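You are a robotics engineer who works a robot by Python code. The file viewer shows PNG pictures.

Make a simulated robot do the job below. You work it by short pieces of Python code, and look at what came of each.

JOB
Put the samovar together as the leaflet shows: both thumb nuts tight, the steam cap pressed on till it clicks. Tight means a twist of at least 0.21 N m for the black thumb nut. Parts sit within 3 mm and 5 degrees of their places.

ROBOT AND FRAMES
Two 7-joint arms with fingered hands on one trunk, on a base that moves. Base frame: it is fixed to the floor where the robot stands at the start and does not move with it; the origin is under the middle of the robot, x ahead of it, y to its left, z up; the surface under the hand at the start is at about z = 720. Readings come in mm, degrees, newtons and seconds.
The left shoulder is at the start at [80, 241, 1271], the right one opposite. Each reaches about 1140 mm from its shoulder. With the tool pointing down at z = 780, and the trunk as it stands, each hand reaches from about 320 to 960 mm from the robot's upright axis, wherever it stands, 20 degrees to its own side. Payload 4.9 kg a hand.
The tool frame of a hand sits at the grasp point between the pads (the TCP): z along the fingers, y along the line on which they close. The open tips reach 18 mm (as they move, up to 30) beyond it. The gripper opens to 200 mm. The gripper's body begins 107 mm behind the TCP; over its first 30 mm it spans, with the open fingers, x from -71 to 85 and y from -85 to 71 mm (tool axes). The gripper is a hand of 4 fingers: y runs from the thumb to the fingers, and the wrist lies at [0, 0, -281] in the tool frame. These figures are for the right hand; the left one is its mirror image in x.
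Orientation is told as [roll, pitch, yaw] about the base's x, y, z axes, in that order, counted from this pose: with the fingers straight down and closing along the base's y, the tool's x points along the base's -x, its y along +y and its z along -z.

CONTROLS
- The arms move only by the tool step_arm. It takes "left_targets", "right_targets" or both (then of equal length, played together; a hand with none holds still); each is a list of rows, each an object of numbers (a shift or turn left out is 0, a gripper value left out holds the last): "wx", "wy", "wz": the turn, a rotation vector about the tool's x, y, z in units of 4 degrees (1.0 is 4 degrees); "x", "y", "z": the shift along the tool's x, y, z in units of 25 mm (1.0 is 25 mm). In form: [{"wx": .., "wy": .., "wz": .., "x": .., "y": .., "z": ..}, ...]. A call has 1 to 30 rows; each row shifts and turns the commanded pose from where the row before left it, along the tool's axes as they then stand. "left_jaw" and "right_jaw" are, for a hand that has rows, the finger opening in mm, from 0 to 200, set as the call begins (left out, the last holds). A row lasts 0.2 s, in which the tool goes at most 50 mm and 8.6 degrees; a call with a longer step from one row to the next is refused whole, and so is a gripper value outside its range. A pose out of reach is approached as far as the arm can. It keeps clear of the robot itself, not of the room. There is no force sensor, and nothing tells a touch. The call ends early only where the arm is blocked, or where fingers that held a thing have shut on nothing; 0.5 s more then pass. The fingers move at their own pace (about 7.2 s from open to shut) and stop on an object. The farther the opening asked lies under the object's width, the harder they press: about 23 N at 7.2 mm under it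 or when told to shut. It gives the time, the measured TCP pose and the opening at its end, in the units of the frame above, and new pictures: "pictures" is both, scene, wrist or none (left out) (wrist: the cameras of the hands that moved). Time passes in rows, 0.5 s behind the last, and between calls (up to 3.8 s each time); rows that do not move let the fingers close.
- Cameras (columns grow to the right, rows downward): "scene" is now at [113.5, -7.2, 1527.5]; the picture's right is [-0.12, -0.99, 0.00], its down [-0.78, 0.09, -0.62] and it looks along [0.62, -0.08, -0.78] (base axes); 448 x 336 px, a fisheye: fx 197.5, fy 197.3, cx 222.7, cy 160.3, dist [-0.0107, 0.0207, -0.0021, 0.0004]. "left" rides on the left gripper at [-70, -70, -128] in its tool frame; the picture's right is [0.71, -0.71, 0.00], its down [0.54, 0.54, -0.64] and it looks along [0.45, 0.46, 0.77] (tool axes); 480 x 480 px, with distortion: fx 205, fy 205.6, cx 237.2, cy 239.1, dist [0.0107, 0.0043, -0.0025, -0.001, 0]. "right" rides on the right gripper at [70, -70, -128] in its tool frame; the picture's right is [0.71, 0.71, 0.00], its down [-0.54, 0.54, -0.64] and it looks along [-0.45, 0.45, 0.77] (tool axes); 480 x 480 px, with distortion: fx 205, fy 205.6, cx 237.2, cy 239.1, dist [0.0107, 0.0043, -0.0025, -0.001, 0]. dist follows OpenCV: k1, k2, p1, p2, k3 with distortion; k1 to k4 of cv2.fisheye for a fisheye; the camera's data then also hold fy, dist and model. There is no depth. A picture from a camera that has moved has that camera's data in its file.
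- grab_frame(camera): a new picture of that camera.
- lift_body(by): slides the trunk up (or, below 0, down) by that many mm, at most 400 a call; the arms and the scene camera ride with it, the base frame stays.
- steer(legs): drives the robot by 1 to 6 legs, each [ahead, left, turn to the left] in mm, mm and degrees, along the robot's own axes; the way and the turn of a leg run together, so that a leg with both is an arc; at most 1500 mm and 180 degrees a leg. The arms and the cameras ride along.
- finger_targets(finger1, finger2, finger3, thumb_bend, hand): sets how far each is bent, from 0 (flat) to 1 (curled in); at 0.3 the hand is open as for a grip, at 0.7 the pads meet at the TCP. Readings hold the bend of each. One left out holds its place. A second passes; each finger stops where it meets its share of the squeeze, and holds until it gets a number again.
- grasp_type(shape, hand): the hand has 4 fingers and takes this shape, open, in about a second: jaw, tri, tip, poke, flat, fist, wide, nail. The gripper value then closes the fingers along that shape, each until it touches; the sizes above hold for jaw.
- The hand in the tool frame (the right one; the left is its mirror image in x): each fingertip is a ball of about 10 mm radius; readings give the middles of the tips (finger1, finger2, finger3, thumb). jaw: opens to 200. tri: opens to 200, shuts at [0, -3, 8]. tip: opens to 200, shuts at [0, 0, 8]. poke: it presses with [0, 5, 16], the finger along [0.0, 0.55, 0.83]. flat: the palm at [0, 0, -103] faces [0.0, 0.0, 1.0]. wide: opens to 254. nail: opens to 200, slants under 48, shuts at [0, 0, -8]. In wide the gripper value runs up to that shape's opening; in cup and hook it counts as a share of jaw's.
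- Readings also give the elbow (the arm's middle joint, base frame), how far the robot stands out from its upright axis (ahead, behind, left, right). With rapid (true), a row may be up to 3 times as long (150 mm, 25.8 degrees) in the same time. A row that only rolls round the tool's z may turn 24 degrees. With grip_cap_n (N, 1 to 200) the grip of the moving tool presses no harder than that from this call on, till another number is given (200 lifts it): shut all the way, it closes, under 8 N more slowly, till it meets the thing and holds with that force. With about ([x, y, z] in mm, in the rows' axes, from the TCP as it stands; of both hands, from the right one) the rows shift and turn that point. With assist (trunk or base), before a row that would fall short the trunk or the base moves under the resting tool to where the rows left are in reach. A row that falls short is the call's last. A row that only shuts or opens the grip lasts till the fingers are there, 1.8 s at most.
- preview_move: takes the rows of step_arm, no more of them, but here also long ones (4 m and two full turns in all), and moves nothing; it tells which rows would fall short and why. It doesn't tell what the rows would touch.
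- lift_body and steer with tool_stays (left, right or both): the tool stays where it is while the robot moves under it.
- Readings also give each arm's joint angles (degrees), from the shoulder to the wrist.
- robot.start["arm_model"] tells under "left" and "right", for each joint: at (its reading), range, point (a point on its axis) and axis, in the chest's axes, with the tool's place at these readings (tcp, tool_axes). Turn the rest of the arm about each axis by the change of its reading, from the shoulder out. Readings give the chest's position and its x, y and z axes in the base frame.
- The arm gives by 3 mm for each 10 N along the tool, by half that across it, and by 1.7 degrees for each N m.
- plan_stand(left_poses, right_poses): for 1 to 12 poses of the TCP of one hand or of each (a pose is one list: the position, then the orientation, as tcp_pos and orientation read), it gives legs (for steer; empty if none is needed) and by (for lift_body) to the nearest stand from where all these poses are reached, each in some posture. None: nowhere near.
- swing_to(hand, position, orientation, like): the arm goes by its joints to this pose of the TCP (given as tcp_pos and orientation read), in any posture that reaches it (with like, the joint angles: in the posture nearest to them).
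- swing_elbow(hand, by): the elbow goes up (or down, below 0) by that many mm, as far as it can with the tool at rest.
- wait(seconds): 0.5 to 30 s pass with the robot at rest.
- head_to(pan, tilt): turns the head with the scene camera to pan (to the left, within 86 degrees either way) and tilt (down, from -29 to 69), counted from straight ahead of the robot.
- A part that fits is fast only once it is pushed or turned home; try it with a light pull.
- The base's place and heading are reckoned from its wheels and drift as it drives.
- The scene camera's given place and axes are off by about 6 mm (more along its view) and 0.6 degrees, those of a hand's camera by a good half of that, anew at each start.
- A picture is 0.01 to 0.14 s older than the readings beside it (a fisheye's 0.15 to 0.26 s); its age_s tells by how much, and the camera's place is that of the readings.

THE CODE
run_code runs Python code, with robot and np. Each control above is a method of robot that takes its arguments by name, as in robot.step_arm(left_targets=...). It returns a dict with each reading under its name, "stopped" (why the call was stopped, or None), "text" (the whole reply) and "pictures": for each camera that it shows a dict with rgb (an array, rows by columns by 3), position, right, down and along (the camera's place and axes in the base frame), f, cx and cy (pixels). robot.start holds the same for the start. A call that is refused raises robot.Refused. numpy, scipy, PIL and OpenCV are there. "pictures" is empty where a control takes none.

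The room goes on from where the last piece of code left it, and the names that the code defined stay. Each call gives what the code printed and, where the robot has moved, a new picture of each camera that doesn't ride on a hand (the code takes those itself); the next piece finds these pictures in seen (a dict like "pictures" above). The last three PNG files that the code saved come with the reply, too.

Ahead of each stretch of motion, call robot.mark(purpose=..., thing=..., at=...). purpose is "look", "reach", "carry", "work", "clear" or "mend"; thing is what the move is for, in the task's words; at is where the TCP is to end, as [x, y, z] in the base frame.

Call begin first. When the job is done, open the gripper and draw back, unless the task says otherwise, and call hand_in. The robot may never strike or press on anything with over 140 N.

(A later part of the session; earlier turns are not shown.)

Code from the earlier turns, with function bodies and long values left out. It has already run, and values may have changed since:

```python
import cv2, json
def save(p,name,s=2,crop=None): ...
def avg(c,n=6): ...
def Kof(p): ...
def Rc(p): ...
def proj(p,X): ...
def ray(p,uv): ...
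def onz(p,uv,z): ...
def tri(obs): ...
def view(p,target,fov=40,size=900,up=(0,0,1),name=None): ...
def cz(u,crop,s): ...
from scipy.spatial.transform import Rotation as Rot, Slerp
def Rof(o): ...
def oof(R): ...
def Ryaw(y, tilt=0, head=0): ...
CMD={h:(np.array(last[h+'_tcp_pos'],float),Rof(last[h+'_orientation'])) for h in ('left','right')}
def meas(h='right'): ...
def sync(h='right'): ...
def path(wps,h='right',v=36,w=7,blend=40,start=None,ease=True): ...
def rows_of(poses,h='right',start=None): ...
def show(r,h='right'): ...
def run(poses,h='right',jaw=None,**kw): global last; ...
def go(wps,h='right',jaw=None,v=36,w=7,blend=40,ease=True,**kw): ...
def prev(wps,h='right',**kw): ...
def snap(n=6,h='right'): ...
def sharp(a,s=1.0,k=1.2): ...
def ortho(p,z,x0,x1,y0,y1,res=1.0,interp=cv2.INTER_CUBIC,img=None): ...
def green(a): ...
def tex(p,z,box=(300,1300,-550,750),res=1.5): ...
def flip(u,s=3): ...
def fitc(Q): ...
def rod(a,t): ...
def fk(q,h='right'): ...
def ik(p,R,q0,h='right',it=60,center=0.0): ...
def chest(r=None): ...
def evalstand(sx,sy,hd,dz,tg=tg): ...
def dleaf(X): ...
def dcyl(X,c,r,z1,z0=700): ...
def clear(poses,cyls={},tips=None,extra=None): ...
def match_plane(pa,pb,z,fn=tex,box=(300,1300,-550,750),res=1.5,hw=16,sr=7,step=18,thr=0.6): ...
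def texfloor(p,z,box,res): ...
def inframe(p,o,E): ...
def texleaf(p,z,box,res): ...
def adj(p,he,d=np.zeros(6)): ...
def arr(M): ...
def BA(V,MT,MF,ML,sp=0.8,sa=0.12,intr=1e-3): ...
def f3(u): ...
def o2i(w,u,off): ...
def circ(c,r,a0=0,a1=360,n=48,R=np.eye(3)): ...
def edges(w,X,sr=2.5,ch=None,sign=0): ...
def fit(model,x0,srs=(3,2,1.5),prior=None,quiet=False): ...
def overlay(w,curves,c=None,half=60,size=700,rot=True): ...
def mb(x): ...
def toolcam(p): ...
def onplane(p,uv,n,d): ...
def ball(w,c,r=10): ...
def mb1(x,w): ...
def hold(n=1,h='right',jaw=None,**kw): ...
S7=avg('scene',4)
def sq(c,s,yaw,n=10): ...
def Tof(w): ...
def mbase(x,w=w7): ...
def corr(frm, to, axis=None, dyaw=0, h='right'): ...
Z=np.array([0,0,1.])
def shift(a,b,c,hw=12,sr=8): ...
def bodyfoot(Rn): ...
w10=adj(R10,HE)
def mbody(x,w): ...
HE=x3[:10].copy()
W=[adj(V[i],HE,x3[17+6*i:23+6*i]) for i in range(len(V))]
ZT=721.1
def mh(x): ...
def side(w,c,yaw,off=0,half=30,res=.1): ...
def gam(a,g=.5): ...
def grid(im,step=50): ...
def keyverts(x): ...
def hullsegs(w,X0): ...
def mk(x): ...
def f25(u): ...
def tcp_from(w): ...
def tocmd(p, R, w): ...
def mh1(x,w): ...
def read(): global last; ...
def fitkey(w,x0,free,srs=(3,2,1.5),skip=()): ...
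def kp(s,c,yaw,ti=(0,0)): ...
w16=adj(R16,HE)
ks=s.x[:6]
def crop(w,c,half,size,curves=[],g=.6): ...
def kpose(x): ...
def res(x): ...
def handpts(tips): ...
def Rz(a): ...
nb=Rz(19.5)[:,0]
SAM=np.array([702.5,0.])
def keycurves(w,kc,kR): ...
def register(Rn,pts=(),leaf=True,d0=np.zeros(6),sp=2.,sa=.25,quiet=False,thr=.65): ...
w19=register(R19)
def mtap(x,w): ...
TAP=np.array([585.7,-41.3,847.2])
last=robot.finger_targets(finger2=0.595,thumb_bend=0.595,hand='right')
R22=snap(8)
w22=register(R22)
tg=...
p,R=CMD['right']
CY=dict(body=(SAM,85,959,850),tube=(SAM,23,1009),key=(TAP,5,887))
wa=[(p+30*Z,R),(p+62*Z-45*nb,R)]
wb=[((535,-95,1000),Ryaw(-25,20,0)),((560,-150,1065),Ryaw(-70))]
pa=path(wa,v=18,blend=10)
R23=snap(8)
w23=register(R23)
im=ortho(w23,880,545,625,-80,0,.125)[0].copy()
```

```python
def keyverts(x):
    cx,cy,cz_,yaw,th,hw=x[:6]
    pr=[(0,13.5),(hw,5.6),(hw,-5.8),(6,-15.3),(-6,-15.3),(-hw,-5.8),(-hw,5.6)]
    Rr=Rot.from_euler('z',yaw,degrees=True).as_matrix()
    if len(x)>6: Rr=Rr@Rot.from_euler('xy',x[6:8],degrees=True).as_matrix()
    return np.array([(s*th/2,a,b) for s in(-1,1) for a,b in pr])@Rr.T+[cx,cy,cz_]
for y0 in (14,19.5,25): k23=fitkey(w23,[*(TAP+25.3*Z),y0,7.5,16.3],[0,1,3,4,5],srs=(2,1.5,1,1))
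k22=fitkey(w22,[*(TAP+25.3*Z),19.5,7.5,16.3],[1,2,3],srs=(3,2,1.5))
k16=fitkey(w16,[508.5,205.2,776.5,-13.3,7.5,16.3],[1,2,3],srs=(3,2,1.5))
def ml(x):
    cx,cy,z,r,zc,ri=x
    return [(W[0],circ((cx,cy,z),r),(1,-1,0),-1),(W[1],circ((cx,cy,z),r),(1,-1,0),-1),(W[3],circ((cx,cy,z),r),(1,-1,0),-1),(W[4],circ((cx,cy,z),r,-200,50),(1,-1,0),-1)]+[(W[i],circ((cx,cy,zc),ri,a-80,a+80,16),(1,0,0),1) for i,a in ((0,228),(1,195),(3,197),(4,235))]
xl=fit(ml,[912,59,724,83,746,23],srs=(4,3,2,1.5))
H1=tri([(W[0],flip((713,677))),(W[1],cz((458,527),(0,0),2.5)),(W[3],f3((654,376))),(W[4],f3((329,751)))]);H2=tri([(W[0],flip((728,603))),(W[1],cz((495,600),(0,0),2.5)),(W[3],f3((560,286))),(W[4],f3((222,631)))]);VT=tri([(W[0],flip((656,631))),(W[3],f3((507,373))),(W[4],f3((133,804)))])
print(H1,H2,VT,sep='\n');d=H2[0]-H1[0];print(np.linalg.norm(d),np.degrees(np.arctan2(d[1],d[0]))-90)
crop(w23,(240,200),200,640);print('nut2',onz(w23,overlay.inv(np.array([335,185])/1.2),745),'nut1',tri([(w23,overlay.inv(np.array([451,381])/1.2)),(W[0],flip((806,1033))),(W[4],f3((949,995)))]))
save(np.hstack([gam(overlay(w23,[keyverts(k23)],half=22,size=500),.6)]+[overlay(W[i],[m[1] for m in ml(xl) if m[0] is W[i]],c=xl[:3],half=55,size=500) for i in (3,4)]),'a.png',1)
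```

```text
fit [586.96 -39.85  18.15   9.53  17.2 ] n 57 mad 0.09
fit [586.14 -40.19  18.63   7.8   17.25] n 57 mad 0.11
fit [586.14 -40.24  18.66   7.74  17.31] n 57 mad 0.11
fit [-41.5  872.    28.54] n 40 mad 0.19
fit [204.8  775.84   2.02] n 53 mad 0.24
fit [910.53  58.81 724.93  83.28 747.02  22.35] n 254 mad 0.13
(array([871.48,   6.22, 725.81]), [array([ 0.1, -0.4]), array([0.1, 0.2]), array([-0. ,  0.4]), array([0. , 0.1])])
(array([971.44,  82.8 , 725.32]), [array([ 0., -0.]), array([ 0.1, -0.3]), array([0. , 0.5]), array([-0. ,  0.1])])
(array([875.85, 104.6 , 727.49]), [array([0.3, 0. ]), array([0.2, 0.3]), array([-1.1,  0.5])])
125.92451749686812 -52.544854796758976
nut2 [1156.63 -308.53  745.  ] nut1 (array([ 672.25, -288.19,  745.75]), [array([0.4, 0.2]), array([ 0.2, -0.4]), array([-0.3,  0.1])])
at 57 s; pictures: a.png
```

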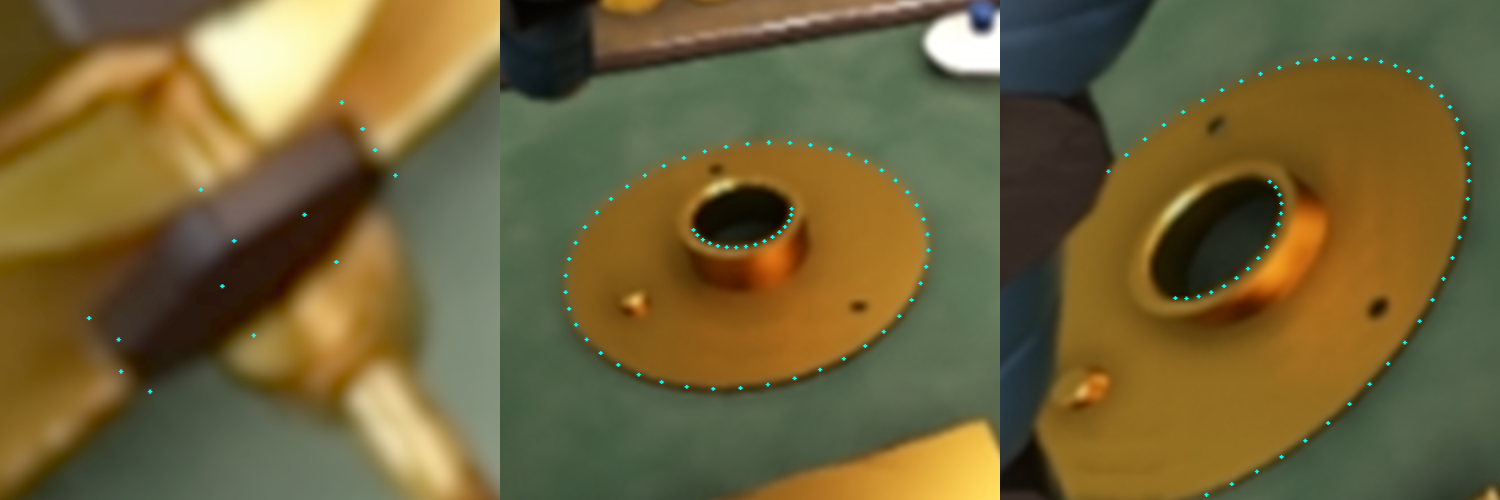

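```python
last=robot.steer(legs=[[180,-88,25]]); print(last['text'])
sync();sync('left')
R24=snap(8)
save(crop(adj(R24,HE),(240,200),200,1000,sq((*SAM,739),149.6,19.5,30)+[circ(xl[:3],83.3),circ((*SAM,958),83),circ((*SAM,1007.7),18.7)],g=.8),'a.png',1)
```

```text
time_s: 59.4
left_tcp_pos: [185.1, 862.2, 1074.8]
left_orientation: [-0.1, 0.2, 25.8]
left_gripper_width: 199.7
left_shape: jaw
left_bend: [0.3, 0.3, 0.3, 0.3]
left_fingertips: [[-109.8, 0.0, 8.3], [0.2, 110.1, 7.6], [110.5, 0.1, 8.6], [-0.3, -109.6, 7.6]]
left_joint angles: [101.3, 77.1, -64.4, 91.9, 76.7, -115.3, 74.7]
left_elbow: [-74.5, 579.9, 1189.9]
right_tcp_pos: [763.1, 68.3, 1062.0]
right_orientation: [-0.2, -0.1, -44.4]
right_gripper_width: 81.5
right_shape: wide
right_bend: [0.54, 0.54, 0.54, 0.54]
right_fingertips: [[49.9, 0.7, 8.3], [0.0, 49.5, 7.8], [-50.0, -0.5, 7.9], [0.5, -50.0, 7.8]]
right_joint angles: [47.1, 108.4, -91.5, 121.4, 105.1, -79.5, 52.9]
right_elbow: [778.0, -344.4, 1414.1]
trunk travel left (down, up): [-289.0, 551.0]
robot x, y, heading: [191.3, -46.1, 25.8]
stands out: [658.0, 300.0, 941.0, 605.0]
chest position: [196.1, -41.5, 1271.5]
chest axes: [[0.9001, 0.4356, -0.0038], [-0.4357, 0.9001, -0.0017], [0.0027, 0.0032, 1.0]]
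head pan, tilt: [-6.9, 51.5]
at 59 s; pictures: scene, a.png
```

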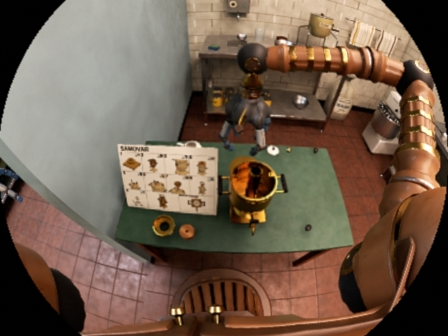

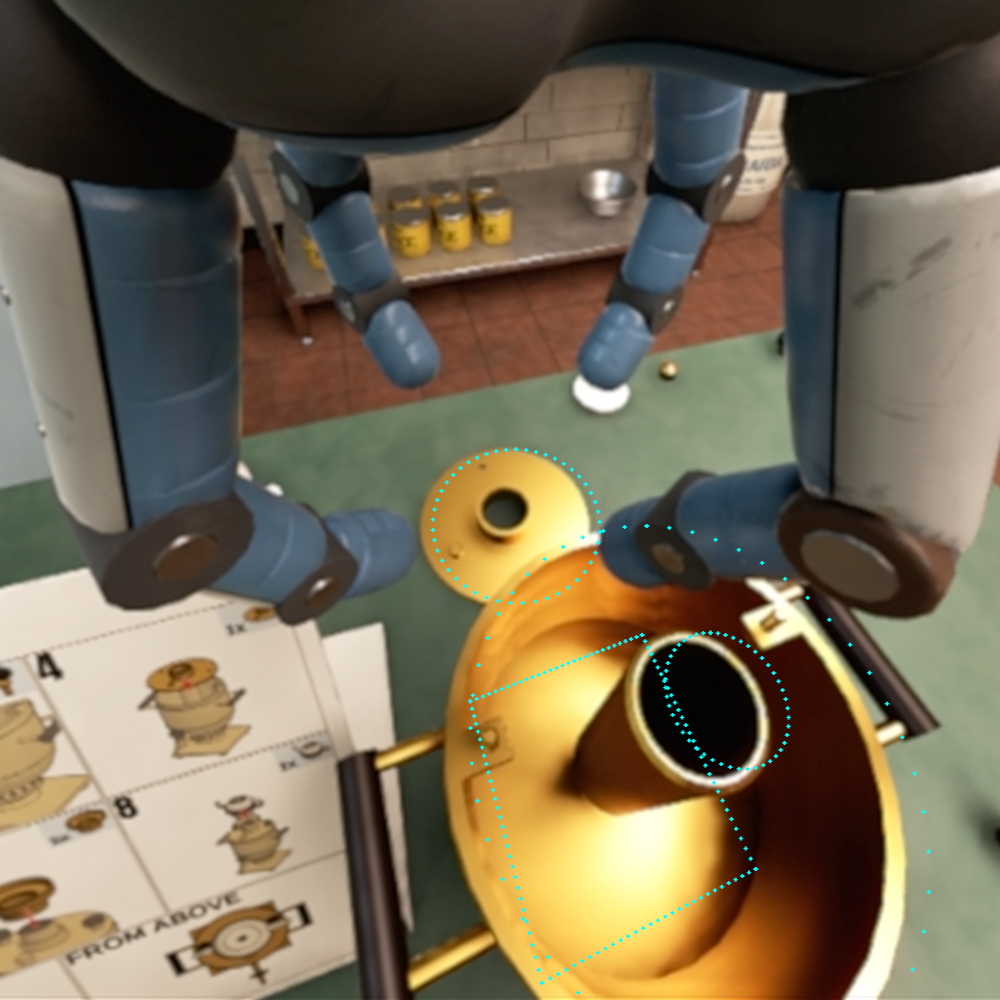

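```python
w24=register(R24,d0=np.array([0,-9,0,0,0,0.]),sp=8,sa=.8); w24=register(R24,d0=w24['d']*[1,1,0,0,0,1],sp=4,sa=.4)
d=w24['d'];GR=Rz(d[5]);Gt=np.r_[(R24['position']+d[:3]-GR@R24['position'])[:2],0];print(Gt,GR@[191.3,-46.1,0]+Gt)
def meas(h='right'): return GR@np.array(last[h+'_tcp_pos'],float)+Gt,GR@Rof(last[h+'_orientation'])
def toW(p):
    p=dict(p);p['position']=GR@p['position']+Gt
    for k in('right','down','along'):p[k]=GR@p[k]
    return p
def snap(n=6,h='right'):
    p=toW(avg(h,n)); p['tcp'],p['R']=meas(h); p['cmd']=CMD[h]; p['tips']=np.array(last[h+'_fingertips']); return p
def show(r,h='right'):
    p,R=meas(h);print('t',r['time_s'],'stop',r['stopped'],'| tcp',p,oof(R),'| cmd',CMD[h][0],oof(CMD[h][1]),'| w',r[h+'_gripper_width'])
    print('   tips',r[h+'_fingertips'],'q',r[h+'_joint angles'],'elbow',r[h+'_elbow'],'chestz',r['chest position'][2])
def mark(purpose,thing,at): robot.mark(purpose=purpose,thing=thing,at=[round(float(v),1) for v in GR.T@(np.array(at,float)-Gt)])
sync();sync('left');show(last)
def mb2(x,w):
    cx,cy,zr=x[:3]
    return [(w,circ((cx,cy,zr),83,25,70,16),(1,-1,0),-1),(w,circ((cx,cy,zr),83,225,255,12),(1,1,0),-1),(w,circ((cx,cy,zr),77.4,215,290,20),(0,1,0),1),(w,circ((cx,cy,zr+49.7),18.7,n=30),(1,1,0),1)]
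xs2=fit(lambda x:mb2(x,w24),[702,0,958])
save(crop(w24,(240,170),170,1000,[circ(xl[:3],83.3)]+[m[1] for m in mb2(xs2,w24)],g=.8),'a.png',1)
LID=np.array([910.5,58.8,725.3]);Rl=Ryaw(-97.5)
CY=dict(body=(SAM,85,959,850),hand=(SAM,136,935,910),tube=(SAM,23,1009),pot=((905,345),80,830))
wl=[((895,58,1030),Ryaw(-80)),((910.5,58.8,900),Rl),((910.5,58.8,790),Rl)]
clear(path(wl,blend=60),CY);prev(wl+[((910.5,58.8,745),Rl)]);
```

```text
reg table 37 leaf 112 d [ 2.17 -9.46 -0.26  0.04  0.04 -0.68] sd [0.36 0.46 0.23 0.05 0.05 0.02] mad 0.11 []
reg table 34 leaf 111 d [ 2.15 -9.38 -0.22  0.03  0.03 -0.67] sd [0.36 0.43 0.23 0.05 0.05 0.03] mad 0.06 []
[ 1.38 -1.56  0.  ] [192.13 -49.9    0.  ]
t 59.4 stop None | tcp [ 765.23   57.77 1062.  ] [ -0.2   -0.1  -45.07] | cmd [ 765.23   57.77 1062.  ] [ -0.2   -0.1  -45.07] | w 81.5
   tips [[49.9, 0.7, 8.3], [0.0, 49.5, 7.8], [-50.0, -0.5, 7.9], [0.5, -50.0, 7.8]] q [47.1, 108.4, -91.5, 121.4, 105.1, -79.5, 52.9] elbow [778.0, -344.4, 1414.1] chestz 1271.5
fit [701.32  -0.29 957.77] n 74 mad 0.25
leaf [94, 83, 76, 79, 89, 100, 107, 106, 86, 66, 53, 52, 62, 68]
body [82, 78, 72, 67, 66, 65, 63, 53, 47, 46, 47, 47, 47, 47]
hand [106, 101, 95, 89, 80, 65, 45, 23, 9, 2, -3, 4, 12, 12]
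tube [37, 42, 55, 69, 81, 92, 96, 96, 102, 108, 109, 109, 109, 109]
pot [282, 276, 270, 258, 245, 230, 212, 192, 172, 153, 138, 125, 117, 114]
15 every row is in reach
right fingertips at the last pose, as now bent (base frame): [[913.0, 121.0, 738.0], [957.0, 65.0, 738.0], [901.0, 21.0, 738.0], [858.0, 77.0, 738.0]]
at 59 s; pictures: scene, a.png
```

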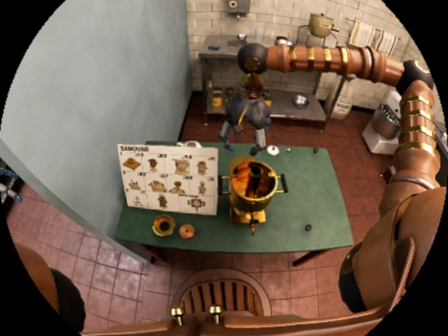

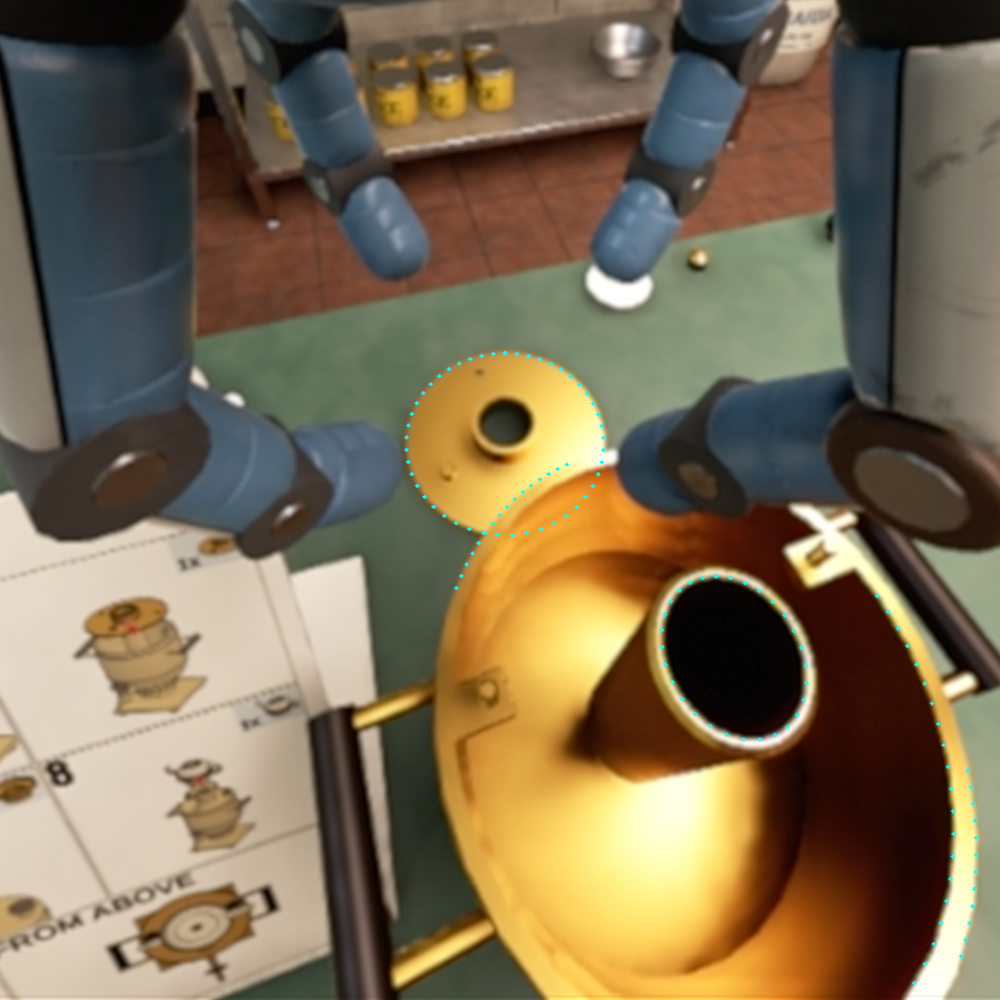

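```python
SAM=np.array([701.5,-.3]);SY=19.5
def S(b,l,z): return np.r_[SAM+(Rz(SY)@[b,l,0])[:2],z]
def dseg(X,a,b):
    t=np.clip((X-a)@(b-a)/((b-a)@(b-a)),0,1);return np.linalg.norm(X-a-t[:,None]*(b-a),axis=1)
OB=dict(leaf=dleaf,body=lambda X:dcyl(X,SAM,85,961,850),foot=lambda X:np.minimum(dcyl(X,SAM,60,850),dcyl(X,SAM,106,740)),tube=lambda X:dcyl(X,SAM,23,1009),
 handles=lambda X:np.min([dseg(X,S(-48,s*118,924),S(48,s*118,924))-9 for s in(1,-1)]+[dseg(X,S(b,-118,922),S(b,118,922))-5 for b in(37,-37)],0),
 tap=lambda X:np.minimum(dcyl(X,TAP,17,887,815),dseg(X,S(-80,0,830),S(-160,0,825))-8),pot=lambda X:dcyl(X,(905,345),85,830),wall=lambda X:-(X[:,:2]-[308,560])@[-.27,.963],table=lambda X:X[:,2]-ZT)
def safe(poses,tips=None,extra=None,skip=(),lim=10):
    H=handpts(last['right_fingertips'] if tips is None else tips)
    if extra is not None: H=np.r_[H,np.array(extra,float)]
    c,C=chest();c=GR@c+Gt;C=GR@C;q=last['right_joint angles'];out={};outa={};mm=99
    for i,(p,R) in enumerate(poses):
        q,e,pts,mg=ik(C.T@(p-c),C.T@R,q,it=8);mm=min(mm,mg.min());A=np.linspace(pts[3],pts[5],12)@C.T+c;X=H[:,:3]@R.T+p
        for n,f in OB.items():
            outa[n]=min(outa.get(n,(999,)),(int(f(A).min()-55),i))
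            if n not in skip: out[n]=min(out.get(n,(999,)),(int((f(X)-H[:,3]).min()),i))
    print(len(poses),'rows; hand',{k:v for k,v in out.items() if v[0]<80},'arm',{k:v for k,v in outa.items() if v[0]<80},'jmargin',round(mm),'q',np.round(q))
    return min(v[0] for v in out.values())>=lim and min(v[0] for v in outa.values())>=lim
ps=path(wl,blend=60)
if safe(ps):
    run(ps)
    R25=snap(8);w25=register(R25)
    def ml1(x,w): return [(w,circ((x[0],x[1],724.9),83.3,n=72),(1,-1,0),-1)]
    print(fit(lambda x:ml1(x,w25),LID[:2]),tcp_from(w25)[0],oof(tcp_from(w25)[1]))
    save(crop(w25,(240,200),170,1000,[circ(xl[:3],83.3),circ((*LID[:2],747),22.5),circ((*LID[:2],747),27.5),np.array([H1[0],H2[0]])],g=.8),'a.png',1)
```

```text
14 rows; hand {'leaf': (52, 11), 'body': (47, 8), 'foot': (68, 13), 'tube': (37, 0), 'table': (50, 13)} arm {} jmargin 16 q [  39.   90. -116.   94.   88.  -64.   89.]
t 62.6 stop None | tcp [908.94  57.58 789.5 ] [  0.1   -0.3  -97.07] | cmd [910.5  58.8 790. ] [  0.    0.  -97.5] | w 81.5
   tips [[49.9, 0.7, 8.3], [0.0, 49.5, 7.8], [-50.0, -0.5, 7.9], [0.5, -50.0, 7.8]] q [39.1, 89.8, -115.9, 94.7, 87.4, -64.3, 88.7] elbow [812.8, -291.1, 1252.3] chestz 1273.3
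reg table 30 leaf 0 d [ 0.67  1.94 -1.37 -0.09  0.05 -0.1 ] sd [0.78 0.83 0.61 0.13 0.17 0.1 ] mad 0.21 []
fit [911.7   59.52] n 50 mad 0.37
[911.7   59.52] [911.4   60.71 790.28] [ -0.02  -0.31 -97.31]
at 63 s; pictures: scene, a.png
```

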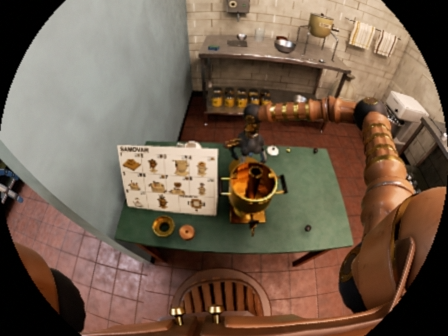

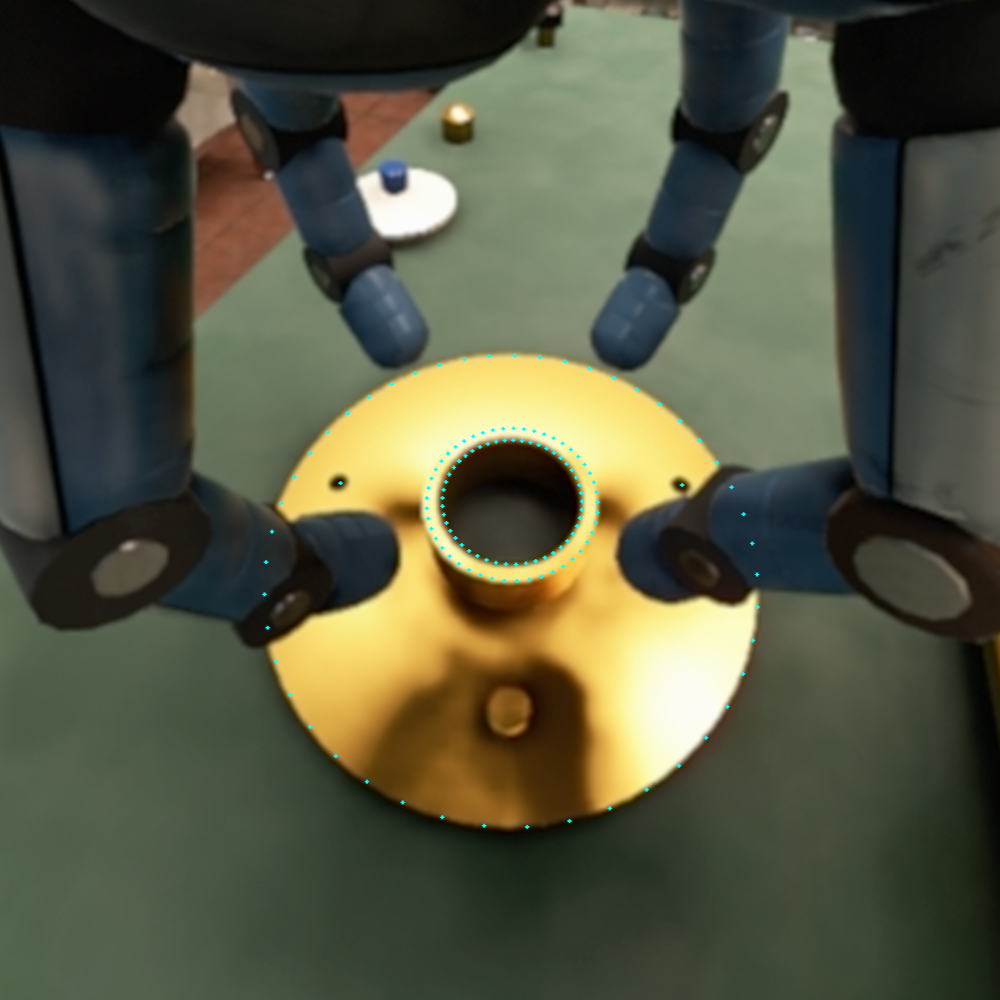

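```python
p,R=tocmd((911.3,59.3,746.3),Rl,w25)
go([(p,R)],jaw=68,v=16)
R26=snap(6)
hold(1,jaw=0)
R27=snap(8);w27=register(R27)
print(fit(lambda x:ml1(x,w27),LID[:2]),tcp_from(w27)[0],oof(tcp_from(w27)[1]))
save(crop(w27,(240,220),150,1000,[circ(xl[:3],83.3),circ((*LID[:2],747),22.5),circ((*LID[:2],747),27.5),np.array([H1[0],H2[0]])],g=.9),'a.png',1)
```

```text
t 64.2 stop None | tcp [909.92  56.27 747.2 ] [  0.1    0.1  -97.77] | cmd [910.4   57.39 746.02] [  0.02   0.31 -97.69] | w 68.9
   tips [[43.8, 0.0, 8.0], [0.4, 43.1, 8.3], [-43.6, 0.1, 8.1], [0.1, -44.1, 8.3]] q [38.3, 87.1, -118.4, 92.5, 85.2, -61.5, 89.1] elbow [813.3, -290.2, 1227.6] chestz 1270.9
t 65.8 stop None | tcp [909.92  56.27 746.7 ] [  0.     0.2  -97.67] | cmd [910.4   57.39 746.02] [  0.02   0.31 -97.69] | w 52.7
   tips [[36.1, 0.0, 8.5], [-0.1, 34.6, 8.0], [-33.4, -1.4, 7.7], [0.1, -34.8, 7.6]] q [38.3, 87.1, -118.4, 92.5, 85.1, -61.5, 89.1] elbow [813.3, -287.0, 1230.8] chestz 1270.9
reg table 17 leaf 0 d [ 2.1  -0.11 -1.71 -0.07 -0.06 -0.04] sd [0.79 0.78 0.74 0.14 0.22 0.14] mad 0.24 []
fit [911.5   59.21] n 46 mad 0.36
[911.5   59.21] [911.32  58.75 746.1 ] [  0.18   0.17 -97.82]
at 66 s; pictures: scene, a.png
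```

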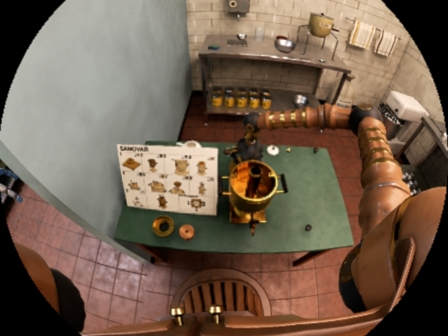

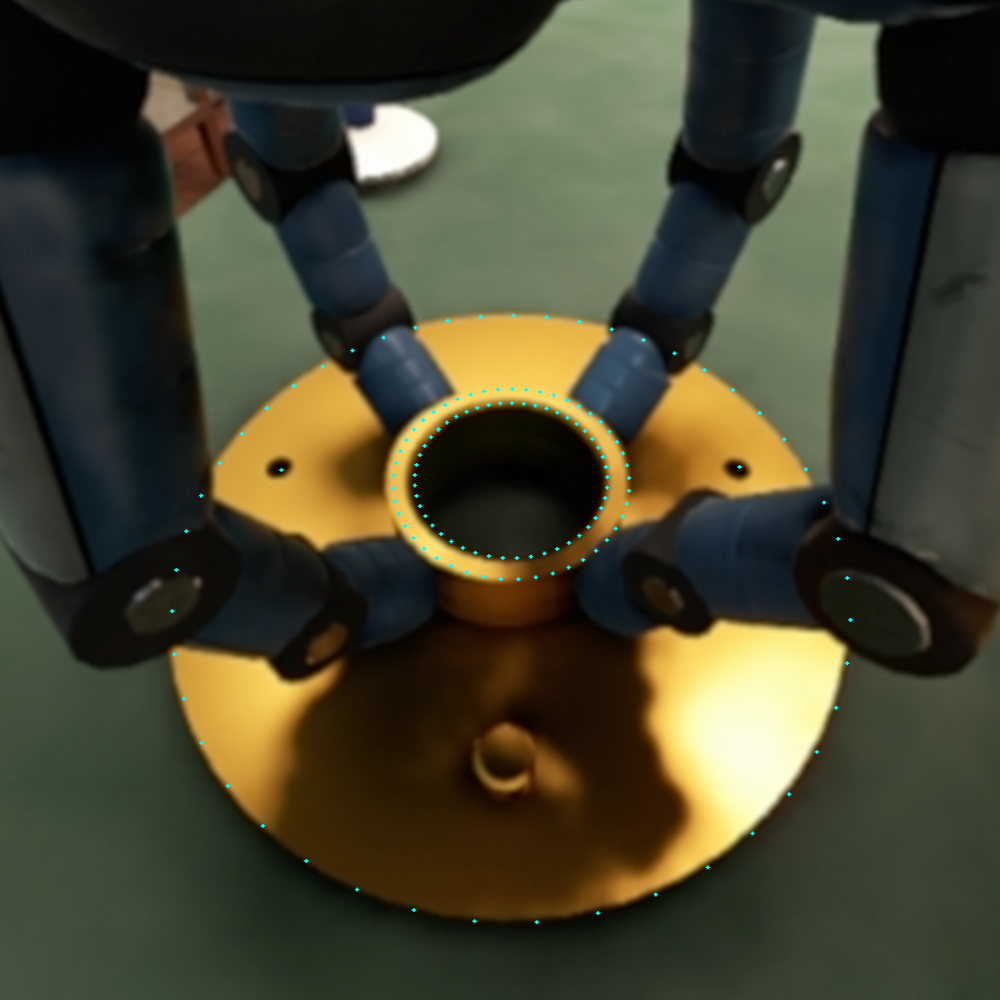

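```python
mark('carry','lid',(*SAM,983))
p,R=CMD['right'];Rp=Rz(72)@R
ps=path([(p+150*Z,R),((895,54,1065),Rz(22)@R),((*SAM,1065),Rp),((*SAM,1042),Rp)],v=32,blend=55)
ex=[(*c,3) for c in circ((0,0,23),81,n=24)]+[(*c,3) for c in circ((0,0,23),40,n=12)]
if safe(ps,extra=ex,skip=('table',),lim=5):
    run(ps)
    R28=snap(10);w28=register(R28);print(tcp_from(w28)[0],oof(tcp_from(w28)[1]))
    save(np.hstack([crop(w28,(240,180),180,750,[circ((*SAM,958),83),keyverts(k23)]+sq((*SAM,739),149.6,19.5,20),g=.8),crop(w28,(238,222),50,750,[circ((*SAM,1007.6),18.7),circ((*SAM,1005),22)],g=.7)]),'a.png',1)
```

```text
20 rows; hand {'leaf': (51, 3), 'body': (41, 7), 'foot': (27, 0), 'tube': (16, 19)} arm {} jmargin 13 q [ 54. 107. -90. 134. 102. -78.  40.]
t 70.3 stop None | tcp [ 700.74   -0.58 1042.3 ] [ -0.3    0.1  -25.67] | cmd [ 701.5   -0.3 1042. ] [  0.02   0.31 -25.69] | w 52.6
   tips [[36.1, 0.0, 8.5], [0.0, 34.1, 7.6], [-32.7, -0.1, 7.6], [-0.1, -34.1, 6.8]] q [54.2, 106.5, -89.9, 135.0, 102.1, -78.6, 40.5] elbow [765.4, -394.8, 1399.6] chestz 1271.0
reg table 121 leaf 119 d [ 0.79  1.99 -1.16 -0.08 -0.02  0.02] sd [0.43 0.5  0.16 0.05 0.06 0.02] mad 0.09 []
[ 700.79    2.38 1042.44] [ -0.26   0.07 -25.75]
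at 70 s; pictures: scene, a.png
```

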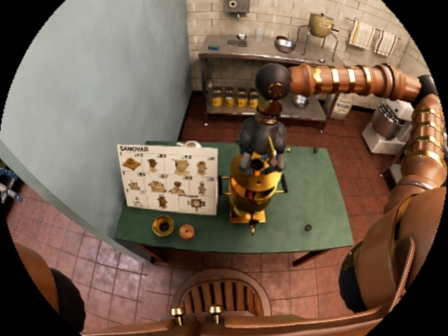

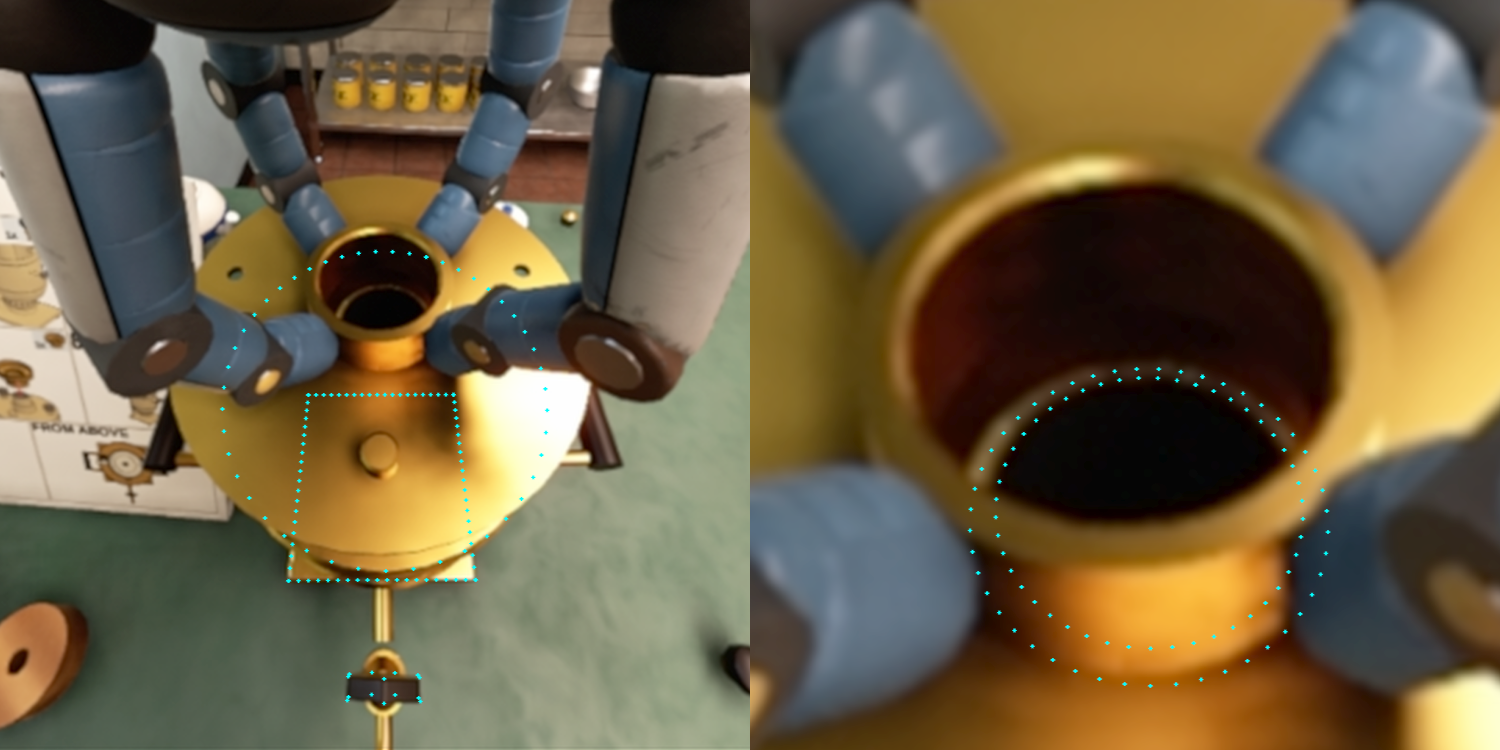

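```python
def lidT(x): return np.array(x[:3]),Rz(x[5])@Rot.from_euler('xy',x[3:5],degrees=True).as_matrix()
def mlid(x,w,sh):
    c,R=lidT(x);ro,hb,hl,hr,zc,ri=sh
    return [(w,circ(c,ro,-20,20,12,R),None),(w,circ(c,ro,52,72,8,R),None),(w,circ(c,ro,-72,-52,8,R),None),(w,circ(c,ro,122,150,10,R),None),(w,circ(c,ro,-150,-122,10,R),None)]+[(w,circ(c+R@[hb,s*hl,0],hr,n=16,R=R),(1,1,0),1) for s in(1,-1)]+[(w,circ(c+R@[0,0,zc],ri,n=40,R=R),(1,1,0),1)]
f=fit(lambda y:mlid([y[0],y[1],725.3,0,0,y[2]],w27,y[3:]),[911.3,59.2,-52.5,83,18,63,3.3,747-725.3,23]);SH=f[3:]
D=Tof(w28)@np.linalg.inv(Tof(w27));c=(D@[f[0],f[1],725.3,1])[:3];Rr=D[:3,:3]@Rz(f[2]);print('rigid',c,Rot.from_matrix(Rr).as_euler('xyz',degrees=True))
g=fit(lambda y:mlid(y,w28,SH),[*c,*Rot.from_matrix(Rr).as_euler('xyz',degrees=True)])
t=fit(lambda y:[(w28,circ((*y,1007.6),18.7,-45,90,24),(1,1,0),1)],SAM)
overlay(w10,[np.array([TAP])],c=(240,190),half=200,size=1000);a=overlay.inv([(292,295),(727,296),(305,330),(714,331)])
crop(w24,(240,170),170,1000);b=overlay.inv([(486,692),(826,549),(490,698),(813,563)])
ST=[tri([(W[9],a[i]),(w24,b[i])]) for i in range(4)]
for s_ in ST: print(s_,Rz(SY).T@(s_[0]-[*SAM,0]))
save(np.hstack([crop(w28,(240,205),125,750,[m[1] for m in mlid(g,w28,SH)],g=.8),np.vstack([np.hstack([crop(w,S(18,s_*63,968),16,375,[circ(S(18,s_*63,z),2.5,n=10) for z in (958,975)],g=.9) for s_ in (1,-1)]) for w in (W[9],w24)])]),'a.png',1)
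```

```text
fit [911.35  59.14 -53.1   83.19  17.86  63.01   3.22  21.64  23.5 ] n 117 mad 0.01
rigid [ 700.39    2.38 1021.64] [-0.39  0.23 18.97]
fit [ 700.39    2.62 1021.66   -0.41    0.18   19.86] n 95 mad 0.13
fit [701.64   0.46] n 24 mad 0.19
(array([696.94,  65.83, 971.29]), [array([ 0.3, -0.1]), array([-0.2,  0.3])]) [ 17.78  63.86 971.29]
(array([738.87, -52.91, 972.41]), [array([ 0.1, -0. ]), array([-0.1,  0. ])]) [ 17.66 -62.07 972.41]
(array([696.61,  65.09, 958.04]), [array([-0.3,  0.1]), array([ 0.2, -0.2])]) [ 17.22  63.27 958.04]
(array([738.21, -53.47, 958.98]), [array([ 0.2, -0.1]), array([-0.1,  0.1])]) [ 16.85 -62.38 958.98]
at 70 s; pictures: a.png
```

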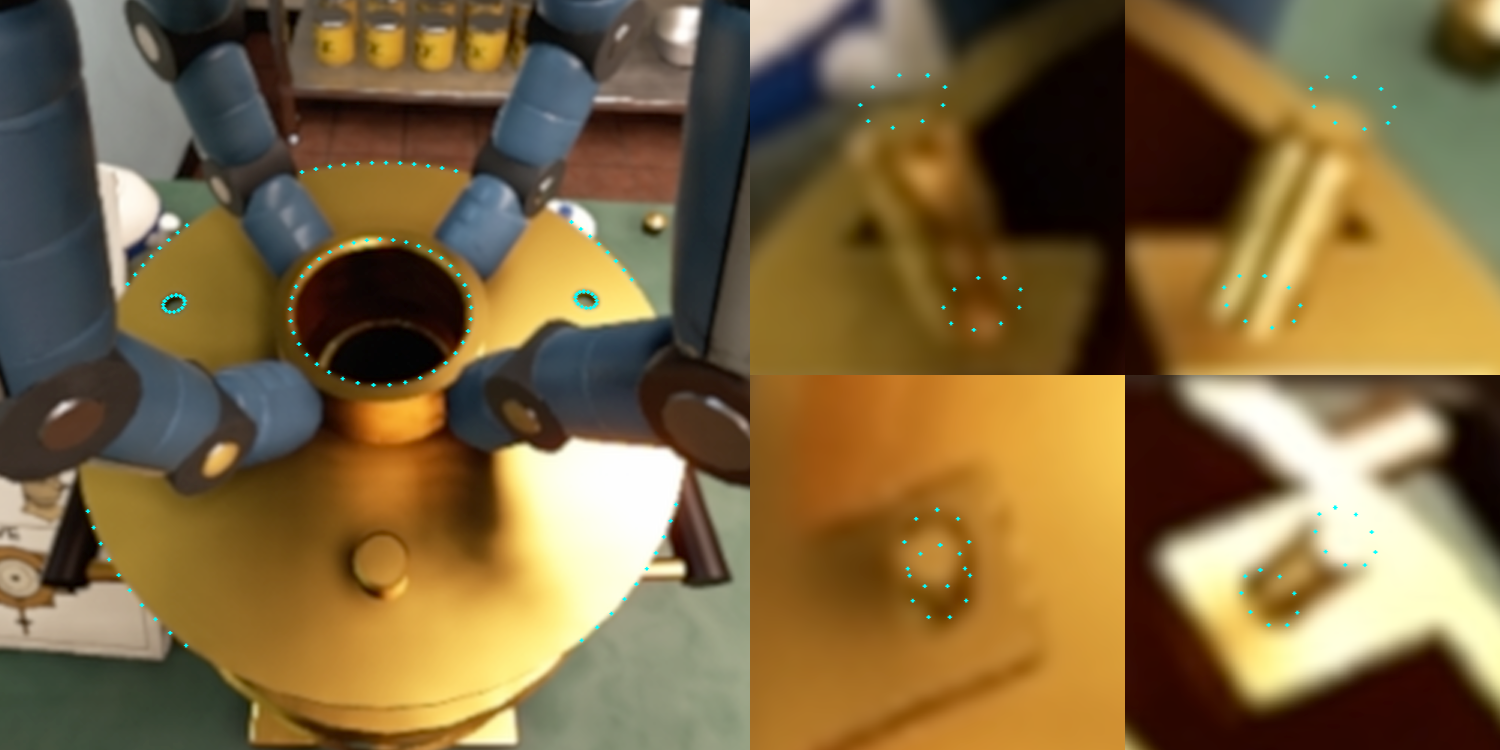

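```python
SAM=np.array([701.4,0.3]);SY=19.45
c,Rr=lidT(g)
p,R=corr(c,(*SAM,1016),Rr[:,2],SY-g[5])
go([(p,R),(p-14*Z,R)],v=6,blend=1)
def lidnow(g,wprev,n=6):
    Rn=snap(n);w=register(Rn);D=Tof(w)@np.linalg.inv(Tof(wprev));c,Rr=lidT(g);c=(D@[*c,1])[:3];e=Rot.from_matrix(D[:3,:3]@Rr).as_euler('xyz',degrees=True);print('rigid',c,e)
    return fit(lambda y:mlid(y,w,SH),[*c,*e]),w
g2,w29=lidnow(g,w28)
save(crop(w29,(240,205),125,750,[m[1] for m in mlid(g2,w29,SH)]+[circ((*SAM,1007.6),18.7)],g=.8),'a.png',1)
```

```text
t 71.6 stop None | tcp [ 702.53   -1.8  1024.8 ] [  0.3    0.4  -26.17] | cmd [ 702.48   -2.78 1022.32] [  0.43   0.47 -26.1 ] | w 52.3
   tips [[36.1, 0.0, 8.5], [0.0, 34.1, 7.6], [-32.7, -0.1, 7.6], [-0.1, -34.1, 6.8]] q [54.6, 104.9, -91.9, 135.6, 99.2, -77.5, 40.9] elbow [768.4, -397.5, 1384.4] chestz 1271.0
reg table 108 leaf 110 d [ 0.24  1.44 -0.55  0.08  0.01  0.03] sd [0.42 0.54 0.17 0.06 0.06 0.02] mad 0.09 []
rigid [ 701.95    0.19 1003.64] [ 0.23 -0.03 19.55]
fit [ 702.06    0.26 1003.44    0.26   -0.     19.4 ] n 98 mad 0.13
at 72 s; pictures: scene, a.png
```

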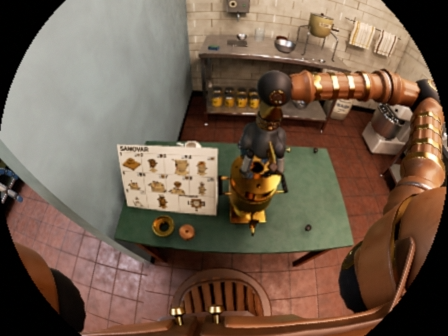

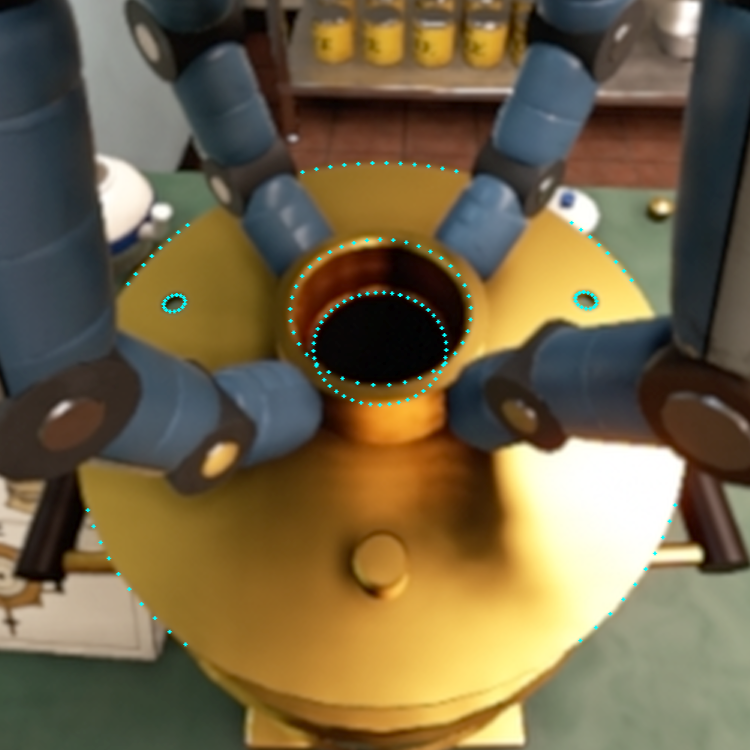

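```python
c,Rr=lidT(g2)
p,R=corr(c,(701.5,.3,980),Rr[:,2],0)
go([(p,R),(p-10*Z,R)],v=7,blend=1)
g3,w30=lidnow(g2,w29)
save(np.hstack([crop(w30,(240,205),125,750,[circ((*SAM,1007.6),18.7)],g=.8),np.vstack([crop(w30,S(18,s_*63,972),16,375,[circ(S(17.7,s_*63,972.5),2.7,n=10)],g=.9) for s_ in (1,-1)])]),'a.png',1)
```

```text
t 73.5 stop None | tcp [701.22  -2.38 989.5 ] [  0.2    0.4  -26.17] | cmd [701.89  -2.66 988.89] [  0.24   0.29 -26.1 ] | w 52.3
   tips [[36.1, 0.0, 8.5], [0.0, 34.1, 7.6], [-32.7, -0.1, 7.6], [-0.1, -34.1, 6.8]] q [53.6, 103.0, -96.5, 135.9, 94.5, -75.7, 42.2] elbow [775.5, -393.4, 1367.9] chestz 1270.8
reg table 101 leaf 108 d [ 0.52  1.99 -0.9  -0.01 -0.11 -0.02] sd [0.35 0.47 0.16 0.05 0.06 0.02] mad 0.11 []
rigid [701.38   0.04 968.68] [ 0.25  0.06 19.41]
fit [701.29   0.03 968.54   0.08  -0.08  18.96] n 95 mad 0.23
at 73 s; pictures: scene, a.png
```

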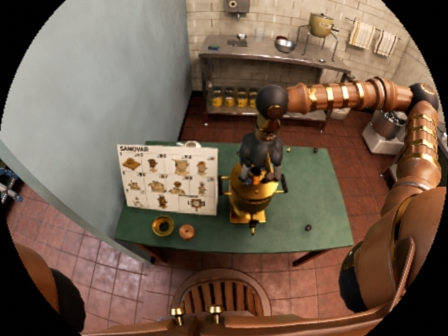

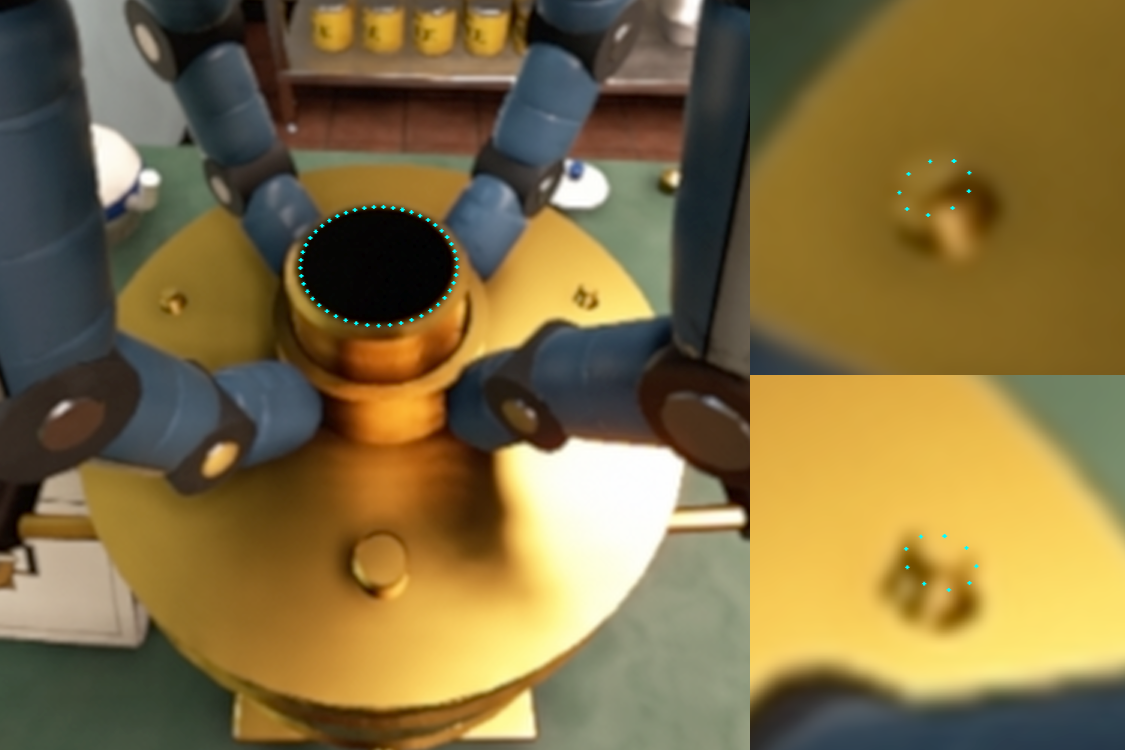

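```python
p,R=CMD['right']
go([(p-9.5*Z,R)],v=6)
mark('clear','lid',(*SAM,1050))
hold(1,jaw=72)
g4,w31=lidnow(g3,w30,8)
N1=np.array([672.3,-288.2,740]);N2=np.array([1156,-308,740])
NV=[view(w,n,fov=f,size=450) for w,n,f in ((W[0],N1,8),(W[3],N1,10),(W[4],N1,9),(w23,N1,7),(W[5],N1,9),(w25,N2,8),(w19,N2,5),(w23,N2,5))]
save(gam(np.vstack([np.hstack([v['rgb'] for v in NV[:4]]),np.hstack([v['rgb'] for v in NV[4:]])]),.6),'a.png',.8)
save(crop(w31,(240,205),135,900,g=.9),'b.png',1)
```

```text
t 74.3 stop None | tcp [700.92  -2.38 982.1 ] [  0.2    0.4  -26.17] | cmd [701.89  -2.66 979.39] [  0.24   0.29 -26.1 ] | w 52.4
   tips [[36.1, 0.0, 8.5], [0.0, 34.1, 7.6], [-32.7, -0.1, 7.6], [-0.1, -34.1, 6.8]] q [53.4, 102.4, -97.4, 135.7, 93.5, -75.5, 42.3] elbow [776.2, -391.9, 1360.6] chestz 1271.3
t 75.7 stop None | tcp [700.42  -2.17 982.  ] [  0.2    0.4  -26.17] | cmd [701.89  -2.66 979.39] [  0.24   0.29 -26.1 ] | w 72.3
   tips [[45.9, 0.1, 8.5], [0.7, 46.2, 7.9], [-44.9, 0.3, 8.2], [0.1, -45.3, 8.5]] q [53.4, 102.2, -97.6, 135.8, 93.2, -75.4, 42.4] elbow [776.2, -394.5, 1357.6] chestz 1271.2
reg table 101 leaf 81 d [ 1.17  2.14 -0.42  0.02  0.02 -0.13] sd [0.38 0.5  0.16 0.06 0.06 0.02] mad 0.11 []
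rigid [701.85  -0.06 959.79] [ 0.12 -0.17 18.95]
fit [701.79   0.19 961.73  -0.11  -0.12  18.84] n 92 mad 0.24
at 76 s; pictures: scene, a.png, b.png
```

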